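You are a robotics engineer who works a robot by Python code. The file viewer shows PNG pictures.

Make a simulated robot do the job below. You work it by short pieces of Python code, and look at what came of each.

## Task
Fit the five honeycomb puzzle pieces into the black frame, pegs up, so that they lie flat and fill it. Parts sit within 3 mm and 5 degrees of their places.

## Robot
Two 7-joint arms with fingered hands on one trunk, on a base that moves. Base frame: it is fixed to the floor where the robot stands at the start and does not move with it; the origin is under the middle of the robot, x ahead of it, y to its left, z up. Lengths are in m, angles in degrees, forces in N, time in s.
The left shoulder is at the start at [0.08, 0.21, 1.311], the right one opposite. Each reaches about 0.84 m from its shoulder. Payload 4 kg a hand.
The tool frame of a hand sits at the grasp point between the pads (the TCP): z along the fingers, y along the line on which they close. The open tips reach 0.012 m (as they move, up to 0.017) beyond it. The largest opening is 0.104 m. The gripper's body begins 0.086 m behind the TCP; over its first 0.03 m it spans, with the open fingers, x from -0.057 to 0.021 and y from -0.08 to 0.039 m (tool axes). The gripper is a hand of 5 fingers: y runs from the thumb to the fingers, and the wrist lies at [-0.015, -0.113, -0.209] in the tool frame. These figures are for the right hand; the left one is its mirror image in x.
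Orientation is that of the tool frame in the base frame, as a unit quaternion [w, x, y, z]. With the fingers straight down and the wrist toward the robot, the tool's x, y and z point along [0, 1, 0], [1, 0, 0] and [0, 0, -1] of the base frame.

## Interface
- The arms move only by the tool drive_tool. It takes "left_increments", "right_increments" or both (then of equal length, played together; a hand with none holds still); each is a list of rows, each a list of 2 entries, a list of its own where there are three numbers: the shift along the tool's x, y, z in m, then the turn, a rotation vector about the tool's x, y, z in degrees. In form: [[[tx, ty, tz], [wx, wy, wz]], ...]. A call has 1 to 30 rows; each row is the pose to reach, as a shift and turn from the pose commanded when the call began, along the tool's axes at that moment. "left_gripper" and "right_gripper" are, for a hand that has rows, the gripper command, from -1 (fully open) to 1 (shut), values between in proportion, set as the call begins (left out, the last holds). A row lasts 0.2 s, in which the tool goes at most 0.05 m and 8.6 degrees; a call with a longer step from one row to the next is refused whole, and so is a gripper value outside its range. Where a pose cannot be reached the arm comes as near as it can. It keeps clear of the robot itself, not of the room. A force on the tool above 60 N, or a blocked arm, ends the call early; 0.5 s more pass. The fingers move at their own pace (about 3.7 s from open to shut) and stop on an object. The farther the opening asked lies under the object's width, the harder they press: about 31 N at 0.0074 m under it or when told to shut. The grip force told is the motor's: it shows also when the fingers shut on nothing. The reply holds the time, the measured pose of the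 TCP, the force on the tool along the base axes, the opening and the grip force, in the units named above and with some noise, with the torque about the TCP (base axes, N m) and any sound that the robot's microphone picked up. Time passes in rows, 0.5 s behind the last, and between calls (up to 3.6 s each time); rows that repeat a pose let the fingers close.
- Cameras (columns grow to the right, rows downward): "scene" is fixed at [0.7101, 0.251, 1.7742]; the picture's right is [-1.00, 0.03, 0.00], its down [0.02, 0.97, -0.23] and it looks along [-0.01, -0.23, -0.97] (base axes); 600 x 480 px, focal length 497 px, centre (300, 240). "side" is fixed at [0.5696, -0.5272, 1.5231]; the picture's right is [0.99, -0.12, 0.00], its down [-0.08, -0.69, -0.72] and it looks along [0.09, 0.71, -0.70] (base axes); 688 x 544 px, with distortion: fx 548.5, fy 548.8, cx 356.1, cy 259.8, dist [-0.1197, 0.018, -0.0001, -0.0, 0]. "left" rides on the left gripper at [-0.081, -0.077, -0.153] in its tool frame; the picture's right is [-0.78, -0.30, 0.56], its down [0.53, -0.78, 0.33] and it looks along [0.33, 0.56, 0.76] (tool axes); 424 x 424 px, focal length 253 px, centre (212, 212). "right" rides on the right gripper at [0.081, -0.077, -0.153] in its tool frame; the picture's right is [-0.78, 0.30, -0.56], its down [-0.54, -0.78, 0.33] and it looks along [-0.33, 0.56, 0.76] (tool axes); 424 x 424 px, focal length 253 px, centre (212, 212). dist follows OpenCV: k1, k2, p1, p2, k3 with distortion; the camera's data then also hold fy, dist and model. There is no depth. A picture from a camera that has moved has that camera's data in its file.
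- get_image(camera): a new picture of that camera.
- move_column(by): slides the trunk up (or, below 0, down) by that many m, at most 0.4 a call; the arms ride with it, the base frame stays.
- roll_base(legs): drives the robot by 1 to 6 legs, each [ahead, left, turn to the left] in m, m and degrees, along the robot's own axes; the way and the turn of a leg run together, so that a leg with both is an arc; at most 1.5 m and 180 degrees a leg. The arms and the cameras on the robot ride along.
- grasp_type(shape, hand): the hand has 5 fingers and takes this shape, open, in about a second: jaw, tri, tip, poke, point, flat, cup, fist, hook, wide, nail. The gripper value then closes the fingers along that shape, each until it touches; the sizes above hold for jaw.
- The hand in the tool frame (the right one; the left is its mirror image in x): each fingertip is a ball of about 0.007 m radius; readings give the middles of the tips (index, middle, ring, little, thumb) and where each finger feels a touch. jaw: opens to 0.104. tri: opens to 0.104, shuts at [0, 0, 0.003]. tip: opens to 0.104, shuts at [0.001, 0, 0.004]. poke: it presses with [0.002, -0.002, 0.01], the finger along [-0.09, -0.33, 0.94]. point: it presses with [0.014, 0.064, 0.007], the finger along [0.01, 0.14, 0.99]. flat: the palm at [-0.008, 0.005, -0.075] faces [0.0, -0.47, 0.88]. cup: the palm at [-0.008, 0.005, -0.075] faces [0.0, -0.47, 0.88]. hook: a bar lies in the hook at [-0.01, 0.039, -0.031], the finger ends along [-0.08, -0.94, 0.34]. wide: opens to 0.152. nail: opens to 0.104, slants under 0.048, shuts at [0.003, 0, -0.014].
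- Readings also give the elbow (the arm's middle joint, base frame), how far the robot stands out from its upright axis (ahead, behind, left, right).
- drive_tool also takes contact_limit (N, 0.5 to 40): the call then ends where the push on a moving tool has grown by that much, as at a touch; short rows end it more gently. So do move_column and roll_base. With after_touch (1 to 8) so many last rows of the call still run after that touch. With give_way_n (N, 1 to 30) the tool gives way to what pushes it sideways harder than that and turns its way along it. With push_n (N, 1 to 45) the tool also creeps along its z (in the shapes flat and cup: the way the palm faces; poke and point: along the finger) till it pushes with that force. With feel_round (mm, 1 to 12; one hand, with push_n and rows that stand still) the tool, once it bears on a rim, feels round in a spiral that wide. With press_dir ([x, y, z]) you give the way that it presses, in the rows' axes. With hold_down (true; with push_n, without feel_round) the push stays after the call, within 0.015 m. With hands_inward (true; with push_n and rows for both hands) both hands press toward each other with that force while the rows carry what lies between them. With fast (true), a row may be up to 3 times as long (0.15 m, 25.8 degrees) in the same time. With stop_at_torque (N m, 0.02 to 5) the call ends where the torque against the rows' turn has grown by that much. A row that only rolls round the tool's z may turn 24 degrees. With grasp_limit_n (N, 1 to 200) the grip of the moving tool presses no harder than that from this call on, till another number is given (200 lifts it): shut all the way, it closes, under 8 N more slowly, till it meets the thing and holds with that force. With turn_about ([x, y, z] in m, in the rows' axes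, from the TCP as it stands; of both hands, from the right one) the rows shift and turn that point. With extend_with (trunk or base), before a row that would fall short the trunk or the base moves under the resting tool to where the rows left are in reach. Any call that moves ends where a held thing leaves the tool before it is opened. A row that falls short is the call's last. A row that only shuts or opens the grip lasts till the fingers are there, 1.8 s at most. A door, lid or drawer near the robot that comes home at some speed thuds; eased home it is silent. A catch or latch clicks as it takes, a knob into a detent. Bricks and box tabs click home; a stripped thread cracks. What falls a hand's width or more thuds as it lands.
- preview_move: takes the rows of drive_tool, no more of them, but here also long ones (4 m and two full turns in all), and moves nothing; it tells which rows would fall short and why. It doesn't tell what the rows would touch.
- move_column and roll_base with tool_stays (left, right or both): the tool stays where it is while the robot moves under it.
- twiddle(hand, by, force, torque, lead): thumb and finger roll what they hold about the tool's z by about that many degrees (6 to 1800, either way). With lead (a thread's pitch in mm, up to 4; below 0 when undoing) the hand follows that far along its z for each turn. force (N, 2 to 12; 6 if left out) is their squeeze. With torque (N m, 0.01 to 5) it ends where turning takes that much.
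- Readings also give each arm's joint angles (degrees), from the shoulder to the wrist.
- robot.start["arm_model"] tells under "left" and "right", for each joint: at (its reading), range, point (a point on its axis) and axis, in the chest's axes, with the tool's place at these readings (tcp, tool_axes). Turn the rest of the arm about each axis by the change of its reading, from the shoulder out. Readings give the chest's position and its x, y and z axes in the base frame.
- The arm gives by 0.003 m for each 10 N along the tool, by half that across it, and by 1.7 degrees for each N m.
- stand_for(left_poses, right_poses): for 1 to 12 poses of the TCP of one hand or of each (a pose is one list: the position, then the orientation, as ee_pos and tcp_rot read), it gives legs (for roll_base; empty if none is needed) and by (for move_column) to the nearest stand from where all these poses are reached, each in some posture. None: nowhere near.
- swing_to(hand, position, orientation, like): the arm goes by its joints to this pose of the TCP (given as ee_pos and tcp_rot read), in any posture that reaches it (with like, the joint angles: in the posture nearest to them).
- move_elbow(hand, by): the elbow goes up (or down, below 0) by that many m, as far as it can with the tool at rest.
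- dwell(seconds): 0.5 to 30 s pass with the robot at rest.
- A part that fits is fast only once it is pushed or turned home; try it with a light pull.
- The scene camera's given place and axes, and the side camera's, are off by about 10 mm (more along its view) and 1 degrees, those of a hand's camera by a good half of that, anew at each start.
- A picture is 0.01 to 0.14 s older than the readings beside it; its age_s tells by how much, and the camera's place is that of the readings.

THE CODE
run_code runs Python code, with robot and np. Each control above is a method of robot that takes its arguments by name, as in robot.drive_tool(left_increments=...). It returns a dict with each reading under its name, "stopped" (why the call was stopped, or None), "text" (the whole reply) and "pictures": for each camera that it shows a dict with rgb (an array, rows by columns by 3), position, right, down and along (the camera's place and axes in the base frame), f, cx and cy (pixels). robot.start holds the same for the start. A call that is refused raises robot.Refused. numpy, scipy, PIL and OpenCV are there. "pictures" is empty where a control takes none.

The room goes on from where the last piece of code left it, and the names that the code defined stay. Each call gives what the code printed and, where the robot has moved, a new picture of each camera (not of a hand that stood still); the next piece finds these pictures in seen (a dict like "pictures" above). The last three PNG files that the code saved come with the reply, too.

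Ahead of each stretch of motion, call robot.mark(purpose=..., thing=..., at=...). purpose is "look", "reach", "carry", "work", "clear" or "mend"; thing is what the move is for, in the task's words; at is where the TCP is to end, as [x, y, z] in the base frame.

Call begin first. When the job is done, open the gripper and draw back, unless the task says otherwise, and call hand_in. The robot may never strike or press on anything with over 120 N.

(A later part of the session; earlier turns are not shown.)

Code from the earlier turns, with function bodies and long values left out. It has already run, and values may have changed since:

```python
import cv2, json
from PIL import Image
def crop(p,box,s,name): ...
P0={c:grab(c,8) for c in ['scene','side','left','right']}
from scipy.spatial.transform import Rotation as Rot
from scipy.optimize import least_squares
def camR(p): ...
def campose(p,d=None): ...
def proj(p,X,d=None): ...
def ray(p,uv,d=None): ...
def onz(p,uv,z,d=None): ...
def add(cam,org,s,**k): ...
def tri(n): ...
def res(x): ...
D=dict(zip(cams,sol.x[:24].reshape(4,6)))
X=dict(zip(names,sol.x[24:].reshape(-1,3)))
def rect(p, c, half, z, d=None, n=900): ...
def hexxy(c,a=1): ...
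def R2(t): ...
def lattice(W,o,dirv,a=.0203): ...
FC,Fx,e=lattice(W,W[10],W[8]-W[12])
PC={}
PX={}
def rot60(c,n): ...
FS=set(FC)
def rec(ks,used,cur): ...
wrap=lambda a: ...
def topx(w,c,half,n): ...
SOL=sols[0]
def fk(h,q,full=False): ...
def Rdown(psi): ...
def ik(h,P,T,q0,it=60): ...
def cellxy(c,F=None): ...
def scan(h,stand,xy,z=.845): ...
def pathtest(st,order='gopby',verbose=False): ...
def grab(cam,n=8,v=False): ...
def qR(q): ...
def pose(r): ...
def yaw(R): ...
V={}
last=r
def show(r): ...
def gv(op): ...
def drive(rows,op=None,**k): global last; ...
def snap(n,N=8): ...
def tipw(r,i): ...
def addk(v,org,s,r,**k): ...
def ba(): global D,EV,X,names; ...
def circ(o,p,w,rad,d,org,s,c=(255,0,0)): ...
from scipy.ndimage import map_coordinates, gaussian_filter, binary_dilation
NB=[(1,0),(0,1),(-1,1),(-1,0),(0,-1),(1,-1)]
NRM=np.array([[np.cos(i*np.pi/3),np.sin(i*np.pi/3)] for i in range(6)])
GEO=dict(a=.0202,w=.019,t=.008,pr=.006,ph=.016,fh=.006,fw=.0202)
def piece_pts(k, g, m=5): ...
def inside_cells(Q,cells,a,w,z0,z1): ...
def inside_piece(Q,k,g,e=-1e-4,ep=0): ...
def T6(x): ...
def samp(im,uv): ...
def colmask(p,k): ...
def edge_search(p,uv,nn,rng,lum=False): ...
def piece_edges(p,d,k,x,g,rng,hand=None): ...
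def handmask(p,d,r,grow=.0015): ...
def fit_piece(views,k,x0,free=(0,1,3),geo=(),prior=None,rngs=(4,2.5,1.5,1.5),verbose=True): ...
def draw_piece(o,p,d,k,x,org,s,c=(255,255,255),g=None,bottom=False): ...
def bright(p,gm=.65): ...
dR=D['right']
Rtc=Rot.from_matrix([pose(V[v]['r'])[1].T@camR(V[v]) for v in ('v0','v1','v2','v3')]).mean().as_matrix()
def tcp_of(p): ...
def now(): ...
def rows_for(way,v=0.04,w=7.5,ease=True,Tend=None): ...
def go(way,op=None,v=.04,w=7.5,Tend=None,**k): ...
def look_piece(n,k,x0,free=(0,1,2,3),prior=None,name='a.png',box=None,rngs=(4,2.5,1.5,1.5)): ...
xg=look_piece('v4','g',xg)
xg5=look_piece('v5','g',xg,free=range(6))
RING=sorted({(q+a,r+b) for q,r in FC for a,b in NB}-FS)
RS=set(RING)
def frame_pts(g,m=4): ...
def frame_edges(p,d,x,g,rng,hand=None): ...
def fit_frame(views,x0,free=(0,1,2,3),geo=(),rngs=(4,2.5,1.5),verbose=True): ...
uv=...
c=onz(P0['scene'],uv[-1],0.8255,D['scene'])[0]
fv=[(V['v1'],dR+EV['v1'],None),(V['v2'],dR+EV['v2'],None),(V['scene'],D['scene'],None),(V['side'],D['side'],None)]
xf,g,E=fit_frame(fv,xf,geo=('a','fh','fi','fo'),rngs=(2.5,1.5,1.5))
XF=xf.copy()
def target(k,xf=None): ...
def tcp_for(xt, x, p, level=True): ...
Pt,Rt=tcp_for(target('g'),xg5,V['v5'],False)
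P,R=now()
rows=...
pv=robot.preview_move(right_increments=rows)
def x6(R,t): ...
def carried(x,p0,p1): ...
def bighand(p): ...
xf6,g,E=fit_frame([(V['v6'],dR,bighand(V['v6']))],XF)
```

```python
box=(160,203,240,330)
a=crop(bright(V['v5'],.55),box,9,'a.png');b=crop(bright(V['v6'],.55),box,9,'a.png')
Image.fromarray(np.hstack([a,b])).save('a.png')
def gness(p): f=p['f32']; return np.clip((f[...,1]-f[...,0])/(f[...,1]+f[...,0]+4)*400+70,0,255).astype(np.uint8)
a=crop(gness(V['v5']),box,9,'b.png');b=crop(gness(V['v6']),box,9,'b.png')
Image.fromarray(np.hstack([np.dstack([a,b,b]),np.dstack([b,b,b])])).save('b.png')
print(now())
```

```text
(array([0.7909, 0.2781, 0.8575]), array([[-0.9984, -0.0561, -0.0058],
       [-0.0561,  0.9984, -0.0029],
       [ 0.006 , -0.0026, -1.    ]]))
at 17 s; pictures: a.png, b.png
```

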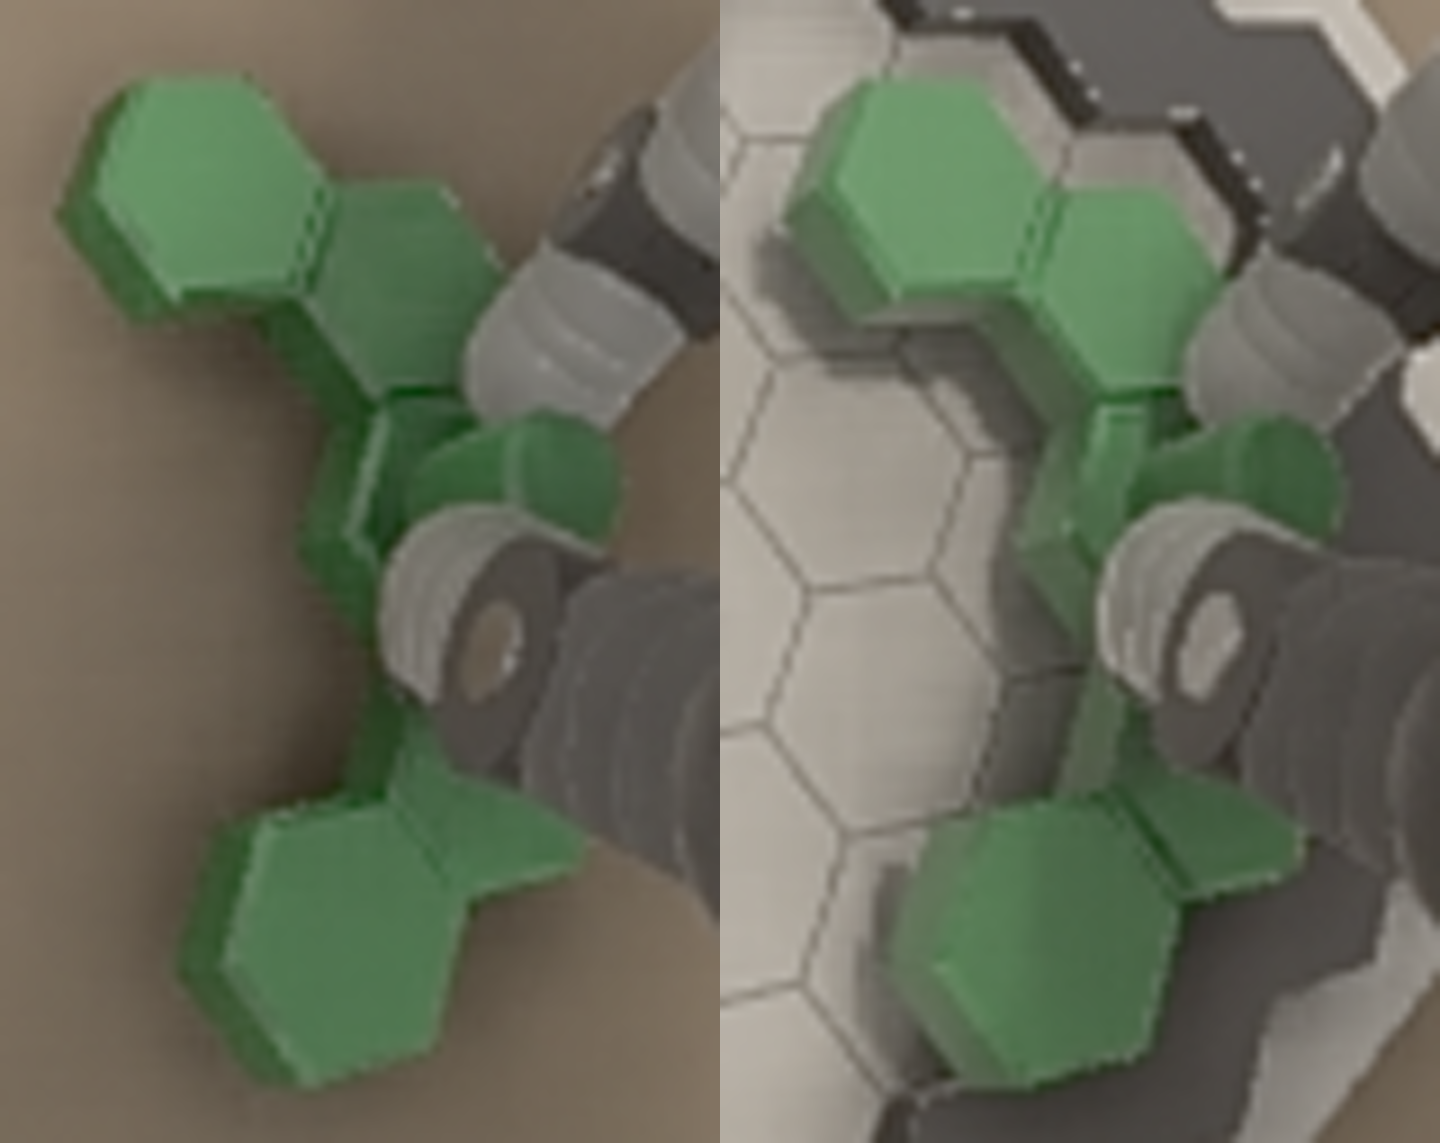

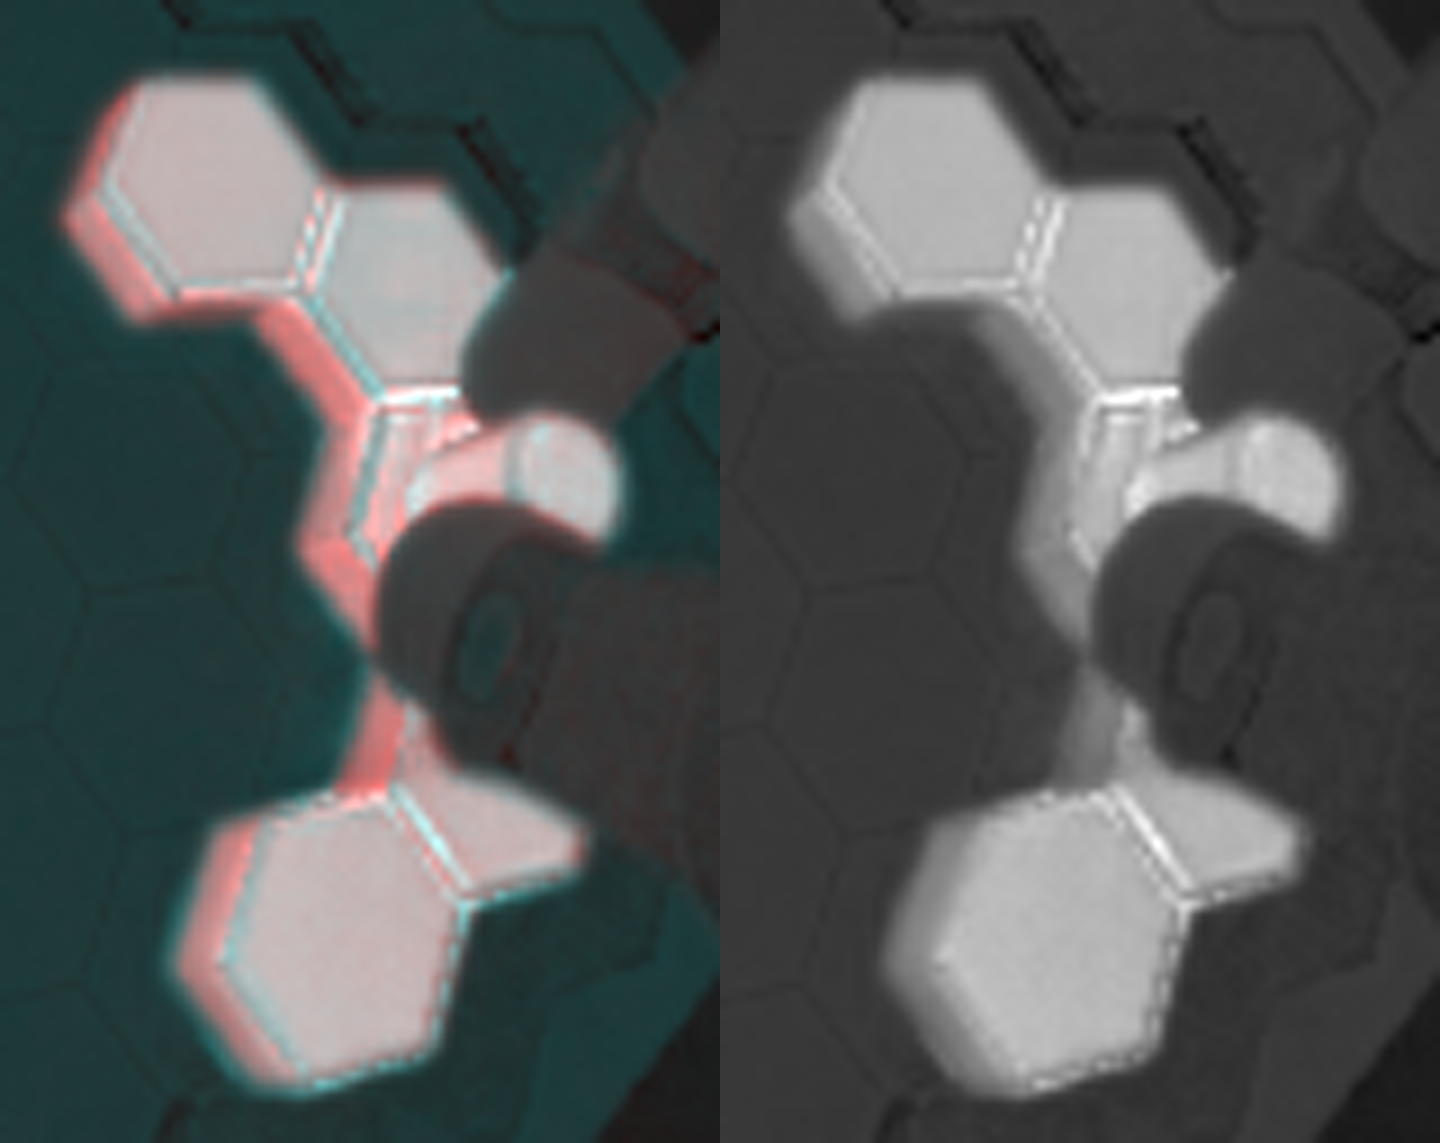

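```python
CH=dict(g=np.array([-.7,1,-.3]),o=np.array([1,-.9,-.1]),y=np.array([.1,.9,-1]),b=np.array([-.8,-.2,1]),p=np.array([.65,-1,.35]))
def piece_edges(p,d,k,x,g,rng,hand=None):
    pts,tan,kind,out=piece_pts(k,g); R,t=T6(x); C=R.T@(campose(p,d)[1]-t)
    v=C-pts; v/=np.linalg.norm(v,axis=1)[:,None]
    ok=~inside_piece(pts[:,None]+v[:,None]*np.arange(.0003,.04,.0003)[None,:,None],k,g,ep=.001).any(1)
    W=pts@R.T+t; uv=proj(p,W,d); tt=proj(p,W+1e-3*tan@R.T,d)-uv; tt/=np.linalg.norm(tt,axis=1)[:,None]; nn=np.c_[tt[:,1],-tt[:,0]]
    nn*=np.sign(((proj(p,W+1e-3*out@R.T,d)-uv)*nn).sum(1))[:,None]
    side=((proj(p,W-g['t']*R[:,2],d)-uv)*nn).sum(1)
    ok&=np.where(kind==1,side>2.5,(side<0.2)|(side>2.5))
    ok&=(uv>3).all(1)&(uv<np.array(p['rgb'].shape[1::-1])-3).all(1)
    cm=colmask(p,k); at=lambda m,u:m[np.clip(u[:,1].astype(int),0,m.shape[0]-1),np.clip(u[:,0].astype(int),0,m.shape[1]-1)]
    sil=~inside_piece((pts+out*.0006)[:,None]-v[:,None]*np.arange(.0003,.04,.0003)[None,:,None],k,g).any(1)&((kind==1)|(side<.2))
    s,st=edge_search(p,uv,nn,rng)
    s2,st2=edge_search({'f32':p['f32']*CH[k].astype(np.float32)*1.73},uv,nn,rng,lum=-1)
    s=np.where(sil,s2,s); st=np.where(sil,st2,st); e=uv+nn*s[:,None]
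    ok&=(st>3)&at(cm,e-nn*1.5)
    if hand is not None:
        if isinstance(hand,tuple): ok&=~(at(hand[1],e)|(at(hand[0],e)&(kind!=2)))
        else: ok&=~at(hand,e)
    return ok,e,nn*np.where(sil,1,.5)[:,None],kind
def handmask2(p,grow=.001):
    P,R=tcp_of(p); ft=np.array(p['r']['right_fingertips']); out=[]; Rc,tc=campose(p,dR)
    for tip,dr,r0,r1 in ((ft[0],np.array([0,.55,-.83]),.0068,.010),(ft[4],np.array([0,-.4,-.92]),.008,.012)):
        m=np.zeros(p['rgb'].shape[:2],np.uint8)
        for s in np.linspace(0,1,12):
            w=P+R@(tip+dr*.04*s); uv=proj(p,w,dR)[0]; z=(w-tc)@Rc[:,2]
            cv2.circle(m,(int(uv[0]),int(uv[1])),int(round((r0+(r1-r0)*s+grow)*p['f']/z)),1,-1)
        out.append(m>0)
    return tuple(out)
def calib(fviews,pviews,x0s):
    # fviews: names that see the frame; pviews: {piece: [names]} that see it lying at its start
    FE={};PE={}
    for n in fviews: FE[n]=fit_frame([(V[n],dR,bighand(V[n]))],XF,rngs=(3,1.5),verbose=False)[2][0]
    for k in pviews:
        for n in pviews[k]: PE[k,n]=fit_piece([(V[n],dR,handmask2(V[n]))],k,x0s[k],free=(0,1,3),rngs=(2.5,1.5),verbose=False)[2][0]
    vs=sorted(set(fviews)|{n for k in pviews for n in pviews[k]}); ks=list(pviews); L=frame_pts(GEO)[0]
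    def res(z):
        d=z[:6]; f=np.r_[z[6:10],0,0]; g=dict(GEO); g.update(zip(('w','t','pr','ph'),z[10:14])); xs=z[14:14+4*len(ks)].reshape(-1,4); E=z[14+4*len(ks):].reshape(-1,6); r=[]
        R,t=T6(f)
        for n,(ok,e,nn,kd) in FE.items(): r.append(((proj(V[n],L[ok]@R.T+t,d+E[vs.index(n)])-e[ok])*nn[ok]).sum(1))
        LP={k:piece_pts(k,g)[0] for k in ks}
        for (k,n),(ok,e,nn,kd) in PE.items():
            R,t=T6(np.r_[xs[ks.index(k)],0,0]); r.append(((proj(V[n],LP[k][ok]@R.T+t,d+E[vs.index(n)])-e[ok])*nn[ok]).sum(1))
        r=np.concatenate(r); r=np.sign(r)*np.sqrt(2*(np.sqrt(1+(r/.25)**2)-1))*.6
        return np.r_[r,(E/np.r_[[.0002]*3,[.0006]*3]).ravel(),(d-D['right'])/np.r_[[.0015]*3,[.003]*3]]
    s=least_squares(res,np.r_[dR,XF[:4],[GEO[n] for n in ('w','t','pr','ph')],np.ravel([x0s[k][:4] for k in ks]),np.zeros(6*len(vs))],x_scale=1e-3)
    z=s.x; print('d',z[:3]*1e3,np.degrees(z[3:6]),'\nframe',z[6:9],np.degrees(z[9]),'geo',z[10:14]*1e3,'\npieces',z[14:14+4*len(ks)])
    for n,e in zip(vs,z[14+4*len(ks):].reshape(-1,6)): print(n,(e[:3]*1e3).round(2),np.degrees(e[3:]).round(3))
    return z
GEO['fh']=.0056
z=calib(['v1','v2','v6'],{'g':['v1','v2','v3','v4']},{'g':xg})
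tc=np.array([camR(V[v]).T@(pose(V[v]['r'])[0]-V[v]['position']) for v in V if v[0]=='v']); print(tc,tc.mean(0),Rtc.T@-np.array([.081,-.077,-.153]))
```

```text
d [-3.772   2.2363  5.377 ] [-0.3865 -0.3732 -0.1168] 
frame [0.7631 0.2554 0.8252] 7.583647119057582 geo [19.2784  7.548   5.861  15.9651] 
pieces [0.9335 0.2034 0.8283 0.0578]
v1 [-0.02  0.23 -0.08] [-0.071 -0.007 -0.008]
v2 [ 0.1  -0.55  0.12] [0.097 0.02  0.02 ]
v3 [0.05 0.21 0.07] [-0.022  0.004 -0.007]
v4 [-0.1   0.15 -0.14] [-0.016 -0.009  0.001]
v6 [-0.01 -0.02  0.02] [ 0.009 -0.008 -0.002]
[[ 0.0009  0.0344  0.1866]
 [ 0.0017  0.0361  0.1872]
 [ 0.0013  0.0328  0.1861]
 [ 0.0006  0.0349  0.1866]
 [-0.      0.0335  0.1855]
 [ 0.0023  0.0335  0.187 ]
 [ 0.0041  0.0372  0.1854]] [0.0016 0.0346 0.1863] [0.0005 0.0343 0.1863]
at 17 s; pictures: none, as the robot has not moved
```

```python
dR=z[:6].copy(); XF=np.r_[z[6:10],0,0]; GEO.update(zip(('w','t','pr','ph'),z[10:14])); tcp_c=np.array([.0007,.0344,.1864])
def look_piece(n,k,x0,free=(0,1,2,3),prior=None,name='a.png',box=None,rngs=(4,2.5,1.5,1.5)):
    p=V[n]; x,g,E=fit_piece([(p,dR,handmask2(p))],k,x0,free=free,prior=prior,rngs=rngs)
    c=proj(p,x[:3],dR)[0].astype(int); box=box or (c[0]-75,c[1]-75,c[0]+75,c[1]+75)
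    o=crop(bright(p),box,6,name); draw_piece(o,p,dR,k,x,box[:2],6)
    for u in (E[0][1][E[0][0]]-box[:2])*6: cv2.circle(o,(int(u[0]),int(u[1])),2,(255,0,0) if k!='o' else (0,0,255),-1)
    Image.fromarray(o).save(name)
    P,R=tcp_of(p); print('  peg foot in tool frame (mm)',(R.T@(x[:3]-P)*1e3).round(2))
    return x
look_piece('v4','g',xg,free=range(6))
xg5=look_piece('v5','g',xg5,free=range(6))
xg5l=look_piece('v5','g',np.r_[xg5[:4],0,0])
xg6l=look_piece('v6','g',carried(xg5l,V['v5'],V['v6']),name='b.png')
xg6=look_piece('v6','g',xg6l,free=range(6))
xf6,g,E=fit_frame([(V['v6'],dR,bighand(V['v6']))],XF)
print(target('g',xf6)[:3],np.degrees(target('g',xf6)[3]))
```

```text
g xyz [0.9337 0.203  0.828 ] yaw,tilt [3.26 0.2  0.01] n 125 med 0.11 {}
  peg foot in tool frame (mm) [-0.44  0.08 15.07]
g xyz [0.9336 0.2038 0.8292] yaw,tilt [5.09 0.34 0.03] n 118 med 0.12 {}
  peg foot in tool frame (mm) [-1.81 -0.47 14.72]
g xyz [0.9336 0.2038 0.8293] yaw,tilt [5.08 0.   0.  ] n 118 med 0.12 {}
  peg foot in tool frame (mm) [-1.8  -0.47 14.66]
g xyz [0.7924 0.2776 0.8431] yaw,tilt [127.3    0.21   0.14] n 111 med 0.14 {}
  peg foot in tool frame (mm) [-1.86 -0.81 14.73]
g xyz [0.7922 0.2775 0.8433] yaw,tilt [126.54  -1.35  -0.18] n 117 med 0.14 {}
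  peg foot in tool frame (mm) [-1.69 -0.9  14.5 ]
frame xyz [0.7631 0.2553 0.8252] yaw,tilt [7.56 0.   0.  ] n 393 med 0.12 {}
[0.7906 0.2765 0.8328] 127.56293350709123
at 17 s; pictures: b.png, a.png
```

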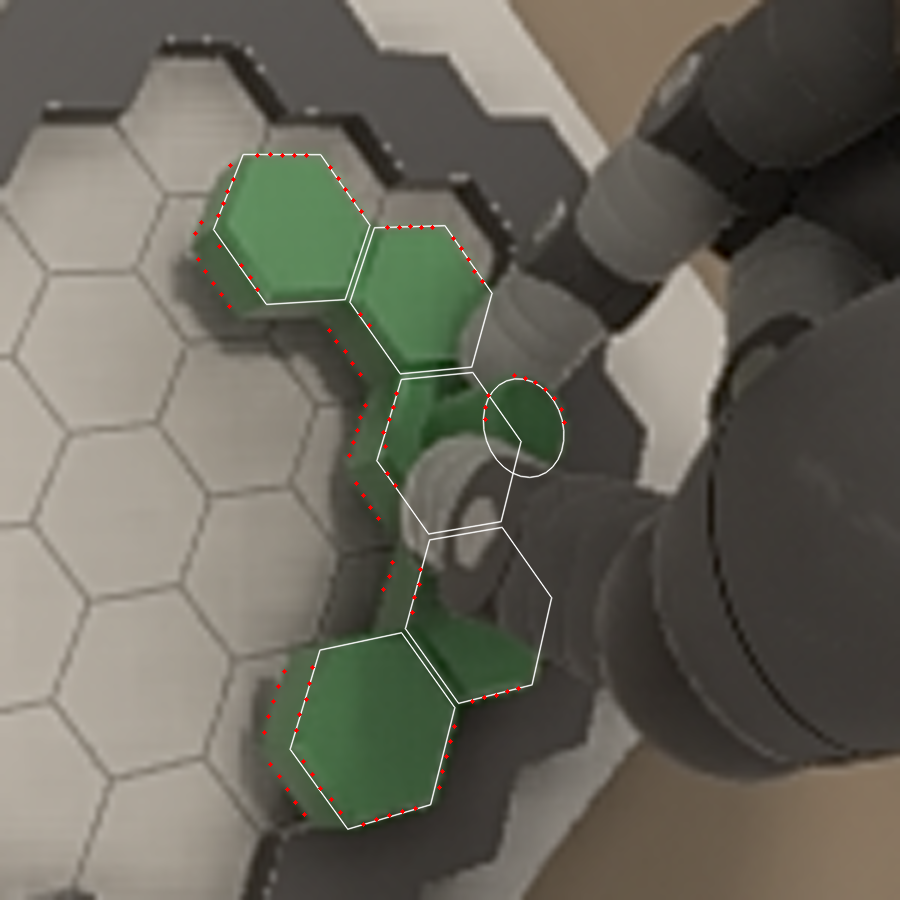

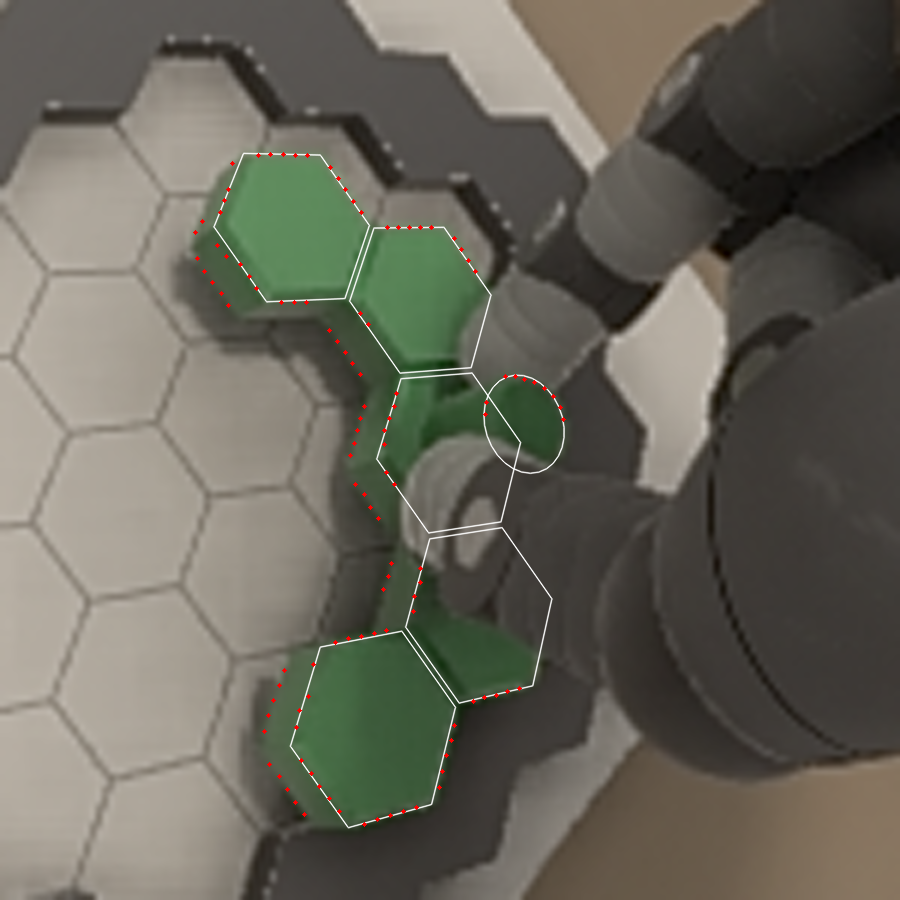

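```python
def rel_rows(x,xt,dzs,level=0.,p=None):
    # rows that bring the held piece from pose x to over xt at the heights dzs
    P,R=now(); rows=[]
    xx=np.array(x); xx[4:]*=level; Rp,tp=T6(xx); Rt,tt=T6(xt); M=Rt@Rp.T
    for dz in dzs:
        Pn=tt+[0,0,dz]+M@(P-tp)
        rows.append([(R.T@(Pn-P)).tolist(),Rot.from_matrix(R.T@M@R).as_rotvec(degrees=True).tolist()])
    return rows
def measure(n,k,xprev,pprev,tp=1.0):
    p=V[n] if n in V else snap(n); x0=carried(xprev,pprev,p)
    x=look_piece(n,k,x0,free=range(6),prior=[.002,.002,.0006,.1,np.radians(tp),np.radians(tp)])
    xf,g,E=fit_frame([(p,dR,bighand(p))],XF); xt=target(k,xf)
    print('  ERR mm',((x[:3]-xt[:3])*1e3).round(2),'yaw',round(wrap(np.degrees(x[3]-xt[3])),2))
    return x,xt
xm=(xg6+xg6l)/2
drive(rel_rows(xm,target('g',xf6),[.0085,.0072]))
x,xt=measure('v7','g',xm,V['v6'])
```

```text
stop None | P [0.7901 0.2767 0.8551] yaw 93.67 z [-0.0039 -0.0041 -1.    ] F [-0.4, 0.3, -0.5] open 0.0103 grip 9.8 q [15.8, 20.9, -22.8, 63.3, 44.8, -74.8, -81.4]
g xyz [0.7915 0.2754 0.8396] yaw,tilt [126.86  -1.67  -0.3 ] n 122 med 0.12 {}
  peg foot in tool frame (mm) [-1.74 -0.89 14.54]
frame xyz [0.7636 0.2544 0.8247] yaw,tilt [7.56 0.   0.  ] n 378 med 0.12 {}
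  ERR mm [ 0.39 -0.17  7.35] yaw -0.69
at 17 s; pictures: scene, right, side, a.png
```

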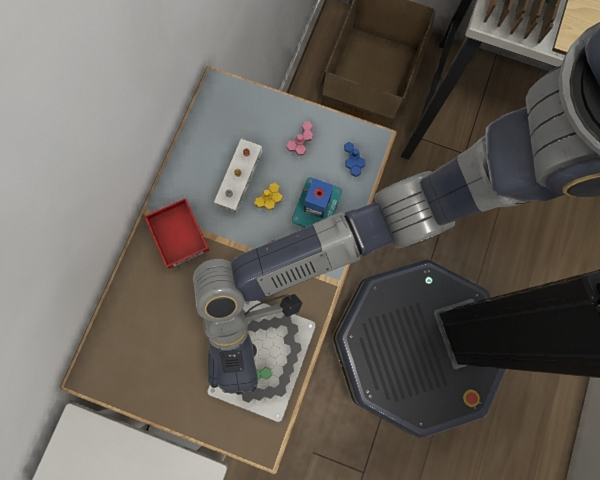

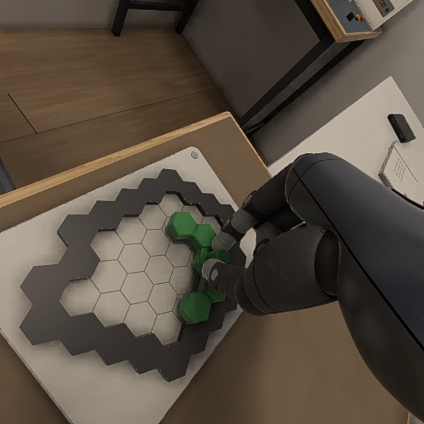

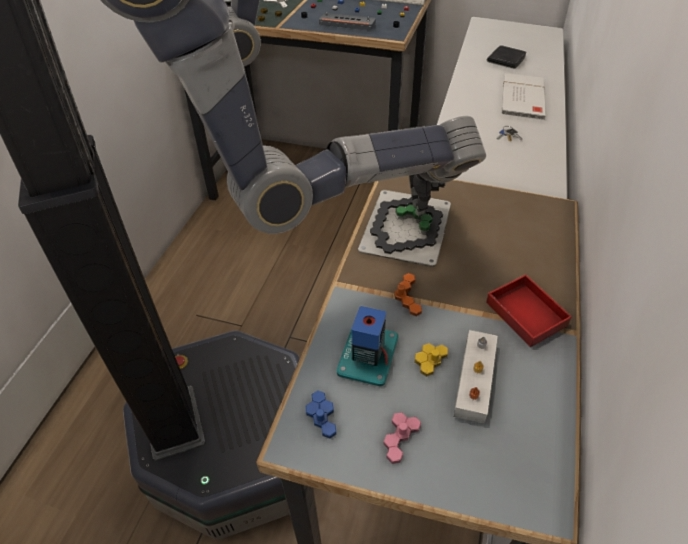

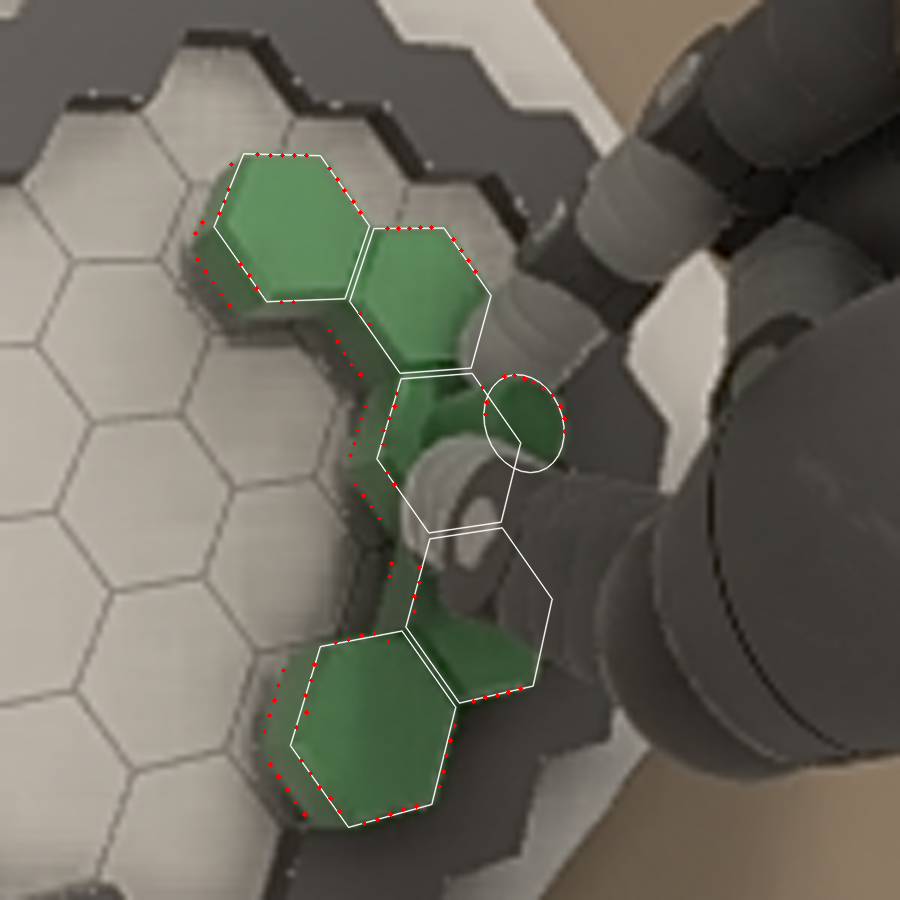

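```python
xt2=xt+[-.0001,0,0,0,0,0]
drive(rel_rows(x,xt2,[.0064,.0048,.003,.0015,.0003,-.0007],level=.5),contact_limit=3); print(last['text'][:300])
x,xt=measure('v8','g',x,V['v7'])
```

```text
stop None | P [0.79   0.2749 0.8477] yaw 94.13 z [-0.0065  0.0138 -0.9999] F [0.6, 0.1, 2.0] open 0.0103 grip 9.8 q [15.9, 20.8, -22.5, 61.5, 46.1, -73.9, -83.8]
time_s: 18.7
left_ee_pos: [0.7031, 0.5664, 1.1652]
left_tcp_rot: [-0.001, 0.609, 0.793, 0.0]
left_ft_force: [0.5, -0.1, 0.0]
left_torque: [0.0, 0.0, 0.0]
left_opening: 0.1038
left_finger_force: 0.0
left_shape: jaw
left_fingertips: [[-0.0061, 0.0584, 0.0032], [0.0109, 0.0591, 0.0039], [0.0281, 0.0607
g xyz [0.7916 0.2761 0.8322] yaw,tilt [127.19  -0.18  -0.6 ] n 119 med 0.13 {}
  peg foot in tool frame (mm) [-2.03 -0.79 14.36]
frame xyz [0.7648 0.2547 0.8243] yaw,tilt [7.68 0.   0.  ] n 364 med 0.12 {}
  ERR mm [-0.61  0.21  0.28] yaw -0.49
at 19 s; pictures: scene, right, side, a.png
```

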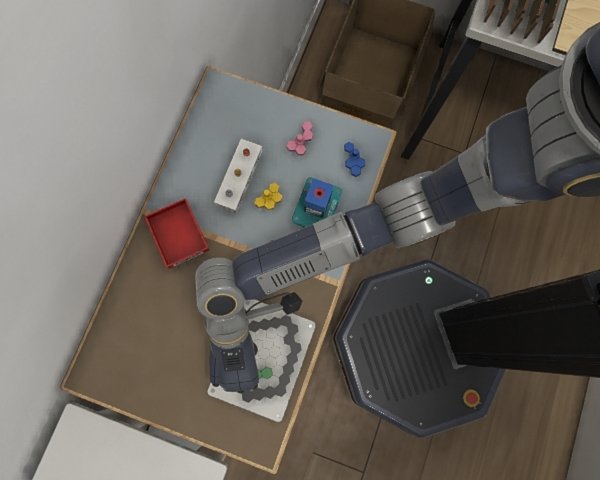

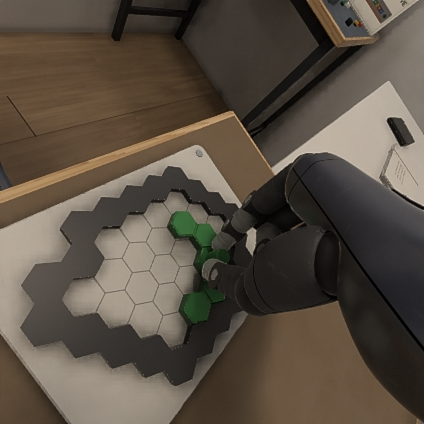

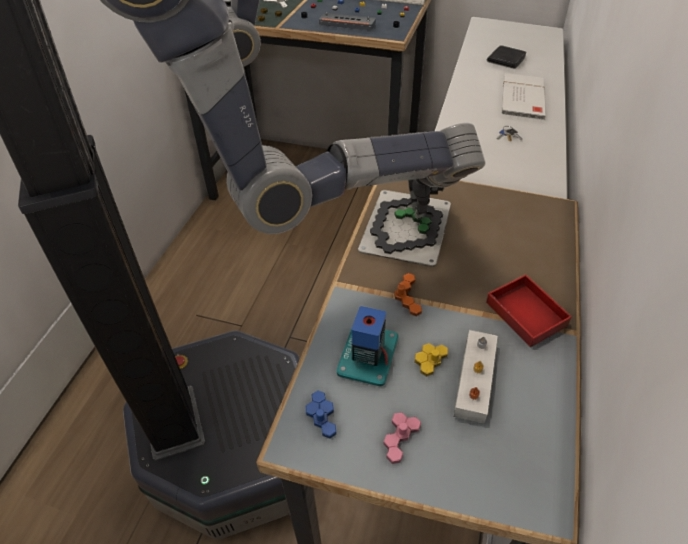

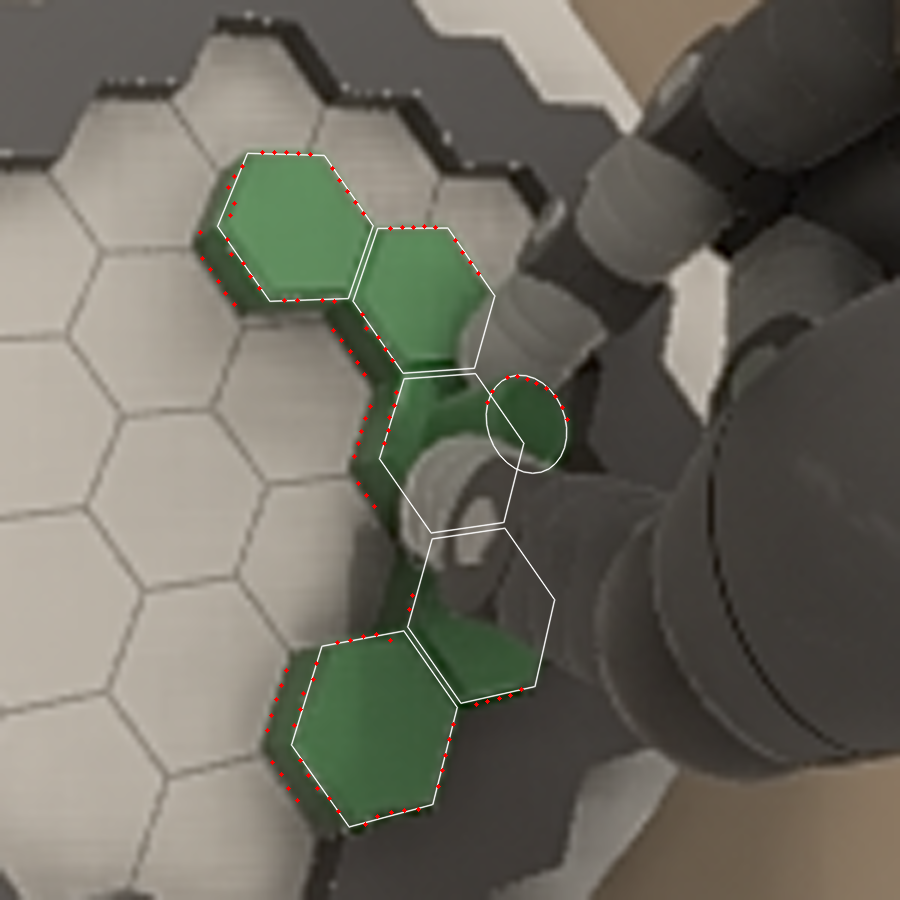

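```python
def seated(n,k,name='a.png',xf=None):
    p=V[n]
    if xf is None: xf=fit_frame([(p,dR,bighand(p))],XF,verbose=False)[0]
    xt=target(k,xf); x=look_piece(n,k,xt,free=(0,1,3),name=name,rngs=(3,2,1.5))
    print('  seated ERR mm',((x[:3]-xt[:3])*1e3).round(2),'yaw',round(wrap(np.degrees(x[3]-xt[3])),2)); return x,xt
x,xt=seated('v8','g')
drive(rel_rows(x,x+(xt-x)*.85,[0.0001]))
robot.mark(purpose='clear',thing='green puzzle piece',at=[0.79,0.276,0.88])
drive([[[0,0,0],[0,0,0]]],op=0.024)
snap('v9'); print(last['right_fingertips']); x,xt=seated('v9','g')
```

```text
g xyz [0.7917 0.2762 0.8319] yaw,tilt [127.44   0.     0.  ] n 108 med 0.15 {}
  peg foot in tool frame (mm) [-2.13 -0.69 14.64]
  seated ERR mm [-0.52  0.32  0.  ] yaw -0.24
stop None | P [0.7912 0.2757 0.8488] yaw 94.58 z [-0.0066  0.0138 -0.9999] F [0.2, 0.7, 2.3] open 0.0103 grip 9.3 q [15.9, 21.2, -22.5, 61.0, 46.3, -74.2, -84.3]
stop None | P [0.791  0.2743 0.8471] yaw 94.58 z [-0.0066  0.0138 -0.9999] F [-0.4, 0.4, 0.5] open 0.026 grip 0.0 q [15.9, 21.2, -22.5, 60.9, 46.3, -74.1, -84.4]
[[0.0005, 0.0196, 0.0042], [-0.0076, -0.0063, -0.0501], [-0.0256, -0.0064, -0.0572], [-0.0365, -0.0078, -0.0617], [-0.0006, -0.0184, 0.0032]]
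g xyz [0.7931 0.2771 0.8331] yaw,tilt [127.43   0.     0.  ] n 120 med 0.14 {}
  peg foot in tool frame (mm) [-2.19 -0.58 13.92]
  seated ERR mm [ 0.39 -0.17  0.  ] yaw -0.1
at 21 s; pictures: scene, right, side, a.png
```

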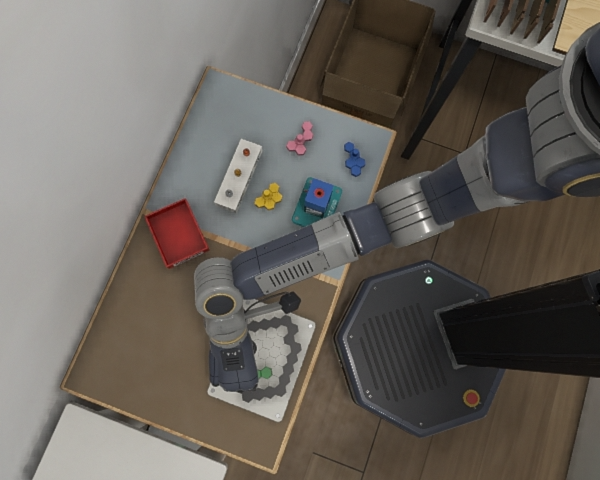

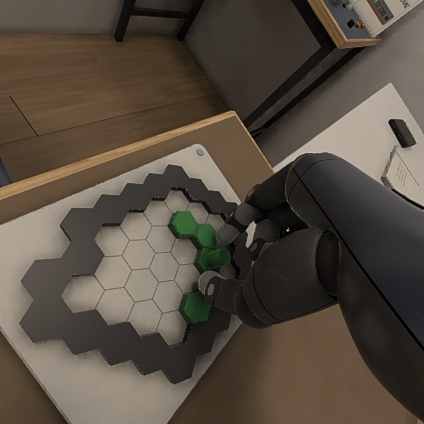

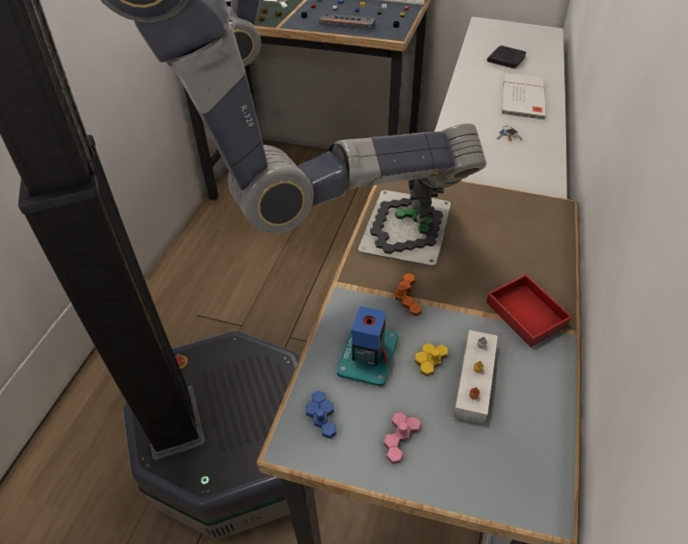

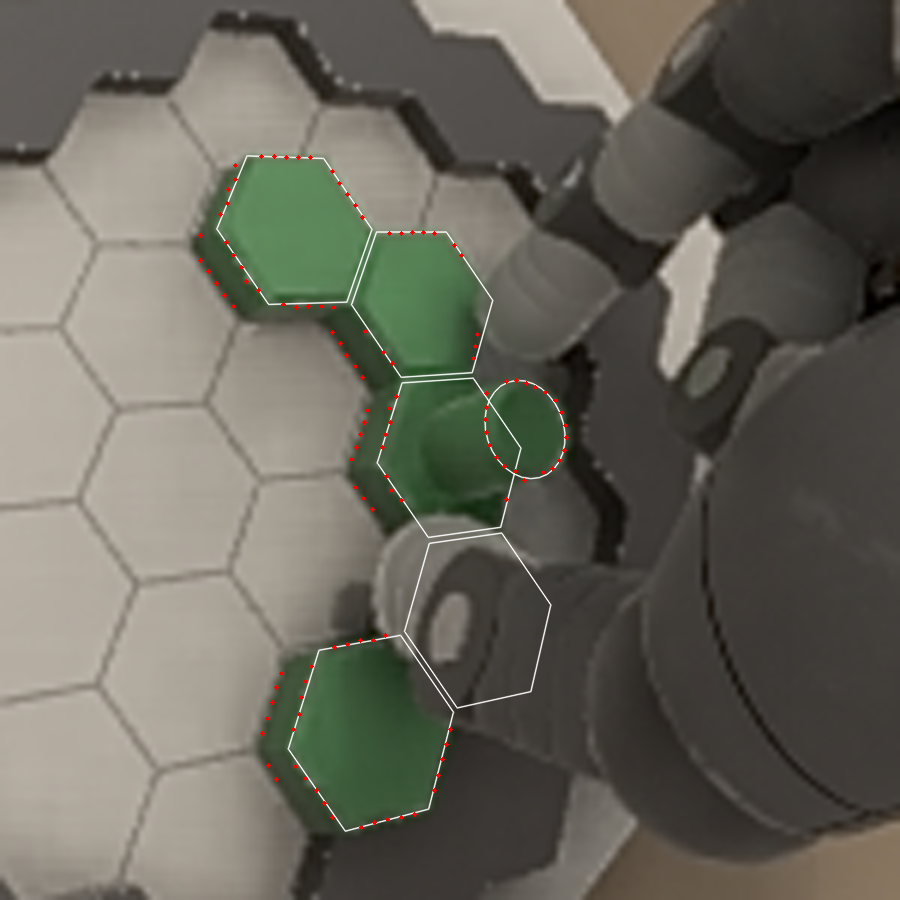

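```python
h_,s_,v_=cv2.split(cv2.cvtColor(V['v5']['f32']/255,cv2.COLOR_RGB2HSV))
HM=cv2.morphologyEx(((s_<.3)).astype(np.uint8),cv2.MORPH_CLOSE,np.ones((5,5),np.uint8)); HM=cv2.morphologyEx(HM,cv2.MORPH_OPEN,np.ones((3,3),np.uint8))>0
from scipy.ndimage import binary_fill_holes
XS={}
for k in 'opby':
    x0=np.r_[X[k+'T'][:2],.8286,PX[k][2],0,0]
    XS[k]=fit_piece([(V['v0'],dR,None),(V['scene'],D['scene'],None),(V['side'],D['side'],None)],k,x0,rngs=(2,1.5))[0]
P5,R5=tcp_of(V['v5'])
def vis(k,psi):
    ang=np.radians(yaw(R5)-psi)+XS[k][3]; out=[]
    for o in hexxy(PC[k][1:],.02):
        w=(o+np.r_[NRM*.009,[[0,0]]])@R2(ang).T+xg5[:2]; uv=proj(V['v5'],np.c_[w,np.full(7,xg5[2])],dR).astype(int)
        out.append(int((~HM[uv[:,1],uv[:,0]]).sum()))
    return out
Cp=np.array(last['chest position']);Cr=np.array(last['chest axes']).T
def ikw(xy,psi):
    q=np.array([0,20,0,80,0,-70,0.]); Pq=Cr.T@(np.r_[xy,.845]-Cp)
    a0=np.degrees(np.arctan2(*(xy-[.44,.07])[::-1]))
    for a in np.linspace(a0,psi,8): q,e,m=ik('right',Pq,Cr.T@Rdown(a),q,15)
    return int(m) if e<1e-3 else -1
for k,dl,rg in (('o',-110,range(40,150,10)),('p',215,range(-160,-70,10)),('p',-145,range(50,130,10)),('b',127,range(-90,20,10)),('y',203,range(-160,-60,10)),('y',-157,range(70,140,10))):
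    for psi in rg: print(k,psi,psi+dl,vis(k,psi),ikw(XS[k][:2],psi),ikw(target(k)[:2],psi+dl))
Image.fromarray((HM*255).astype(np.uint8)).save('a.png')
```

```text
o xyz [0.7236 0.0875 0.8286] yaw,tilt [-62.2   0.    0. ] n 200 med 0.18 {}
p xyz [ 0.6826 -0.1629  0.8286] yaw,tilt [-147.26    0.      0.  ] n 190 med 0.13 {}
b xyz [ 0.5723 -0.1294  0.8286] yaw,tilt [-60.23   0.     0.  ] n 150 med 0.35 {}
y xyz [ 0.7514 -0.0496  0.8286] yaw,tilt [-135.1    0.     0. ] n 194 med 0.21 {}
o 40 -70 [0, 1, 5, 7] 51 22
o 50 -60 [2, 0, 3, 6] 48 24
o 60 -50 [4, 1, 2, 4] 39 27
o 70 -40 [7, 2, 2, 2] 31 31
o 80 -30 [7, 4, 3, 2] 23 37
o 90 -20 [7, 5, 3, 5] 17 42
o 100 -10 [7, 5, 5, 4] 13 49
o 110 0 [7, 5, 5, 4] 9 56
o 120 10 [7, 5, 5, 3] 7 62
o 130 20 [7, 6, 4, 1] 5 66
o 140 30 [7, 7, 2, 1] 3 68
p -160 55 [7, 4, 5, 0] 16 57
p -150 65 [7, 3, 5, 1] 17 51
p -140 75 [7, 3, 5, 1] 20 45
p -130 85 [7, 3, 6, 3] 23 39
p -120 95 [5, 3, 7, 4] 28 34
p -110 105 [3, 5, 7, 6] 33 30
p -100 115 [2, 5, 7, 5] 39 26
p -90 125 [3, 4, 7, 5] 46 24
p -80 135 [5, 5, 7, 5] 53 22
p 50 -95 [7, 6, 3, 7] 16 14
p 60 -85 [7, 7, 3, 6] 13 15
p 70 -75 [7, 7, 5, 5] 10 17
p 80 -65 [7, 7, 5, 4] 9 20
p 90 -55 [7, 7, 4, 3] 7 24
p 100 -45 [7, 7, 5, 3] 6 30
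p 110 -35 [7, 7, 2, 3] 6 36
p 120 -25 [7, 7, 2, 3] 5 43
b -90 37 [6, 7, 5, 7] 39 58
b -80 47 [5, 7, 5, 7] 37 60
b -70 57 [4, 7, 5, 7] 34 57
b -60 67 [2, 7, 5, 7] 33 50
b -50 77 [3, 7, 6, 7] 31 43
b -40 87 [3, 7, 7, 7] 29 37
b -30 97 [3, 7, 7, 7] 26 32
b -20 107 [5, 7, 7, 7] 24 28
b -10 117 [4, 7, 7, 7] 25 24
b 0 127 [5, 7, 7, 7] 27 21
b 10 137 [4, 7, 7, 7] 29 19
y -160 43 [6, 4, 1, 6] 11 58
y -150 53 [5, 5, 0, 5] 11 59
y -140 63 [3, 4, 1, 5] 12 57
y -130 73 [2, 5, 1, 5] 14 50
y -120 83 [2, 2, 2, 6] 16 44
y -110 93 [3, 2, 4, 7] 20 38
y -100 103 [4, 1, 6, 7] 25 32
y -90 113 [5, 0, 5, 7] 31 28
y -80 123 [4, 1, 5, 7] 38 24
y -70 133 [5, 1, 5, 7] 45 21
y 70 -87 [7, 7, 6, 3] 18 10
y 80 -77 [7, 7, 6, 4] 14 12
y 90 -67 [7, 7, 5, 5] 12 14
y 100 -57 [7, 7, 3, 4] 10 18
y 110 -47 [7, 7, 2, 5] 9 22
y 120 -37 [7, 7, 2, 2] 8 28
y 130 -27 [7, 6, 3, 2] 7 36
at 21 s; pictures: a.png
```

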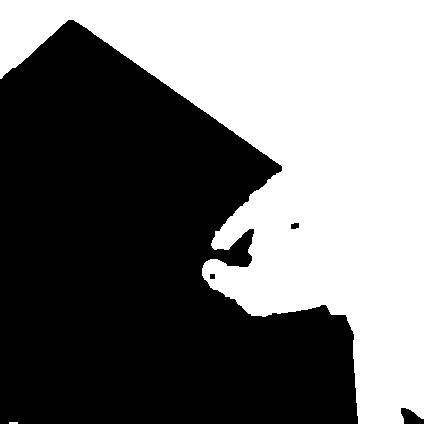

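```python
def tool_off(psi,o=(-.0011,-.0005)): return -(Rdown(psi)@np.r_[o,0])[:2]
def reach(k,name,psi,zt=.885,via=(),zh=.866):
    P,R=now(); xy=XS[k][:2]+tool_off(psi)
    rows=rows_for([(P[0],P[1],.88,yaw(R))]+list(via)+[(xy[0],xy[1],zt,psi),(xy[0],xy[1],zh,psi)],v=np.array([.015]+[.035]*(1+len(via))+[.018]),w=7.8)
    return rows,[float(xy[0]),float(xy[1]),.843]
rows,at=reach('o','orange',92)
pv=robot.preview_move(right_increments=rows); print(len(rows),pv['text'][:200])
if pv['text'].startswith('every row'):
    robot.mark(purpose='reach',thing='orange puzzle piece',at=at)
    drive(rows); snap('v10'); xo=look_piece('v10','o',XS['o'],rngs=(5,3,2,1.5))
```

```text
11 every row is in reach
right fingertips at the last pose, as now bent (base frame): [[0.721, 0.106, 0.863], [0.73, 0.083, 0.917], [0.747, 0.082, 0.924], [0.758, 0.081, 0.929], [0.722, 0.068, 0.864]]
stop None | P [0.7225 0.0867 0.8669] yaw 92.06 z [ 0.0061 -0.0039 -1.    ] F [-0.3, 0.6, 0.6] open 0.0261 grip 0.0 q [41.6, 6.1, -9.9, 81.4, 36.2, -98.7, -106.9]
o xyz [0.7237 0.087  0.829 ] yaw,tilt [-62.14   0.     0.  ] n 129 med 0.1 {}
  peg foot in tool frame (mm) [-2.04 -1.   37.25]
at 24 s; pictures: scene, right, side, a.png
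```

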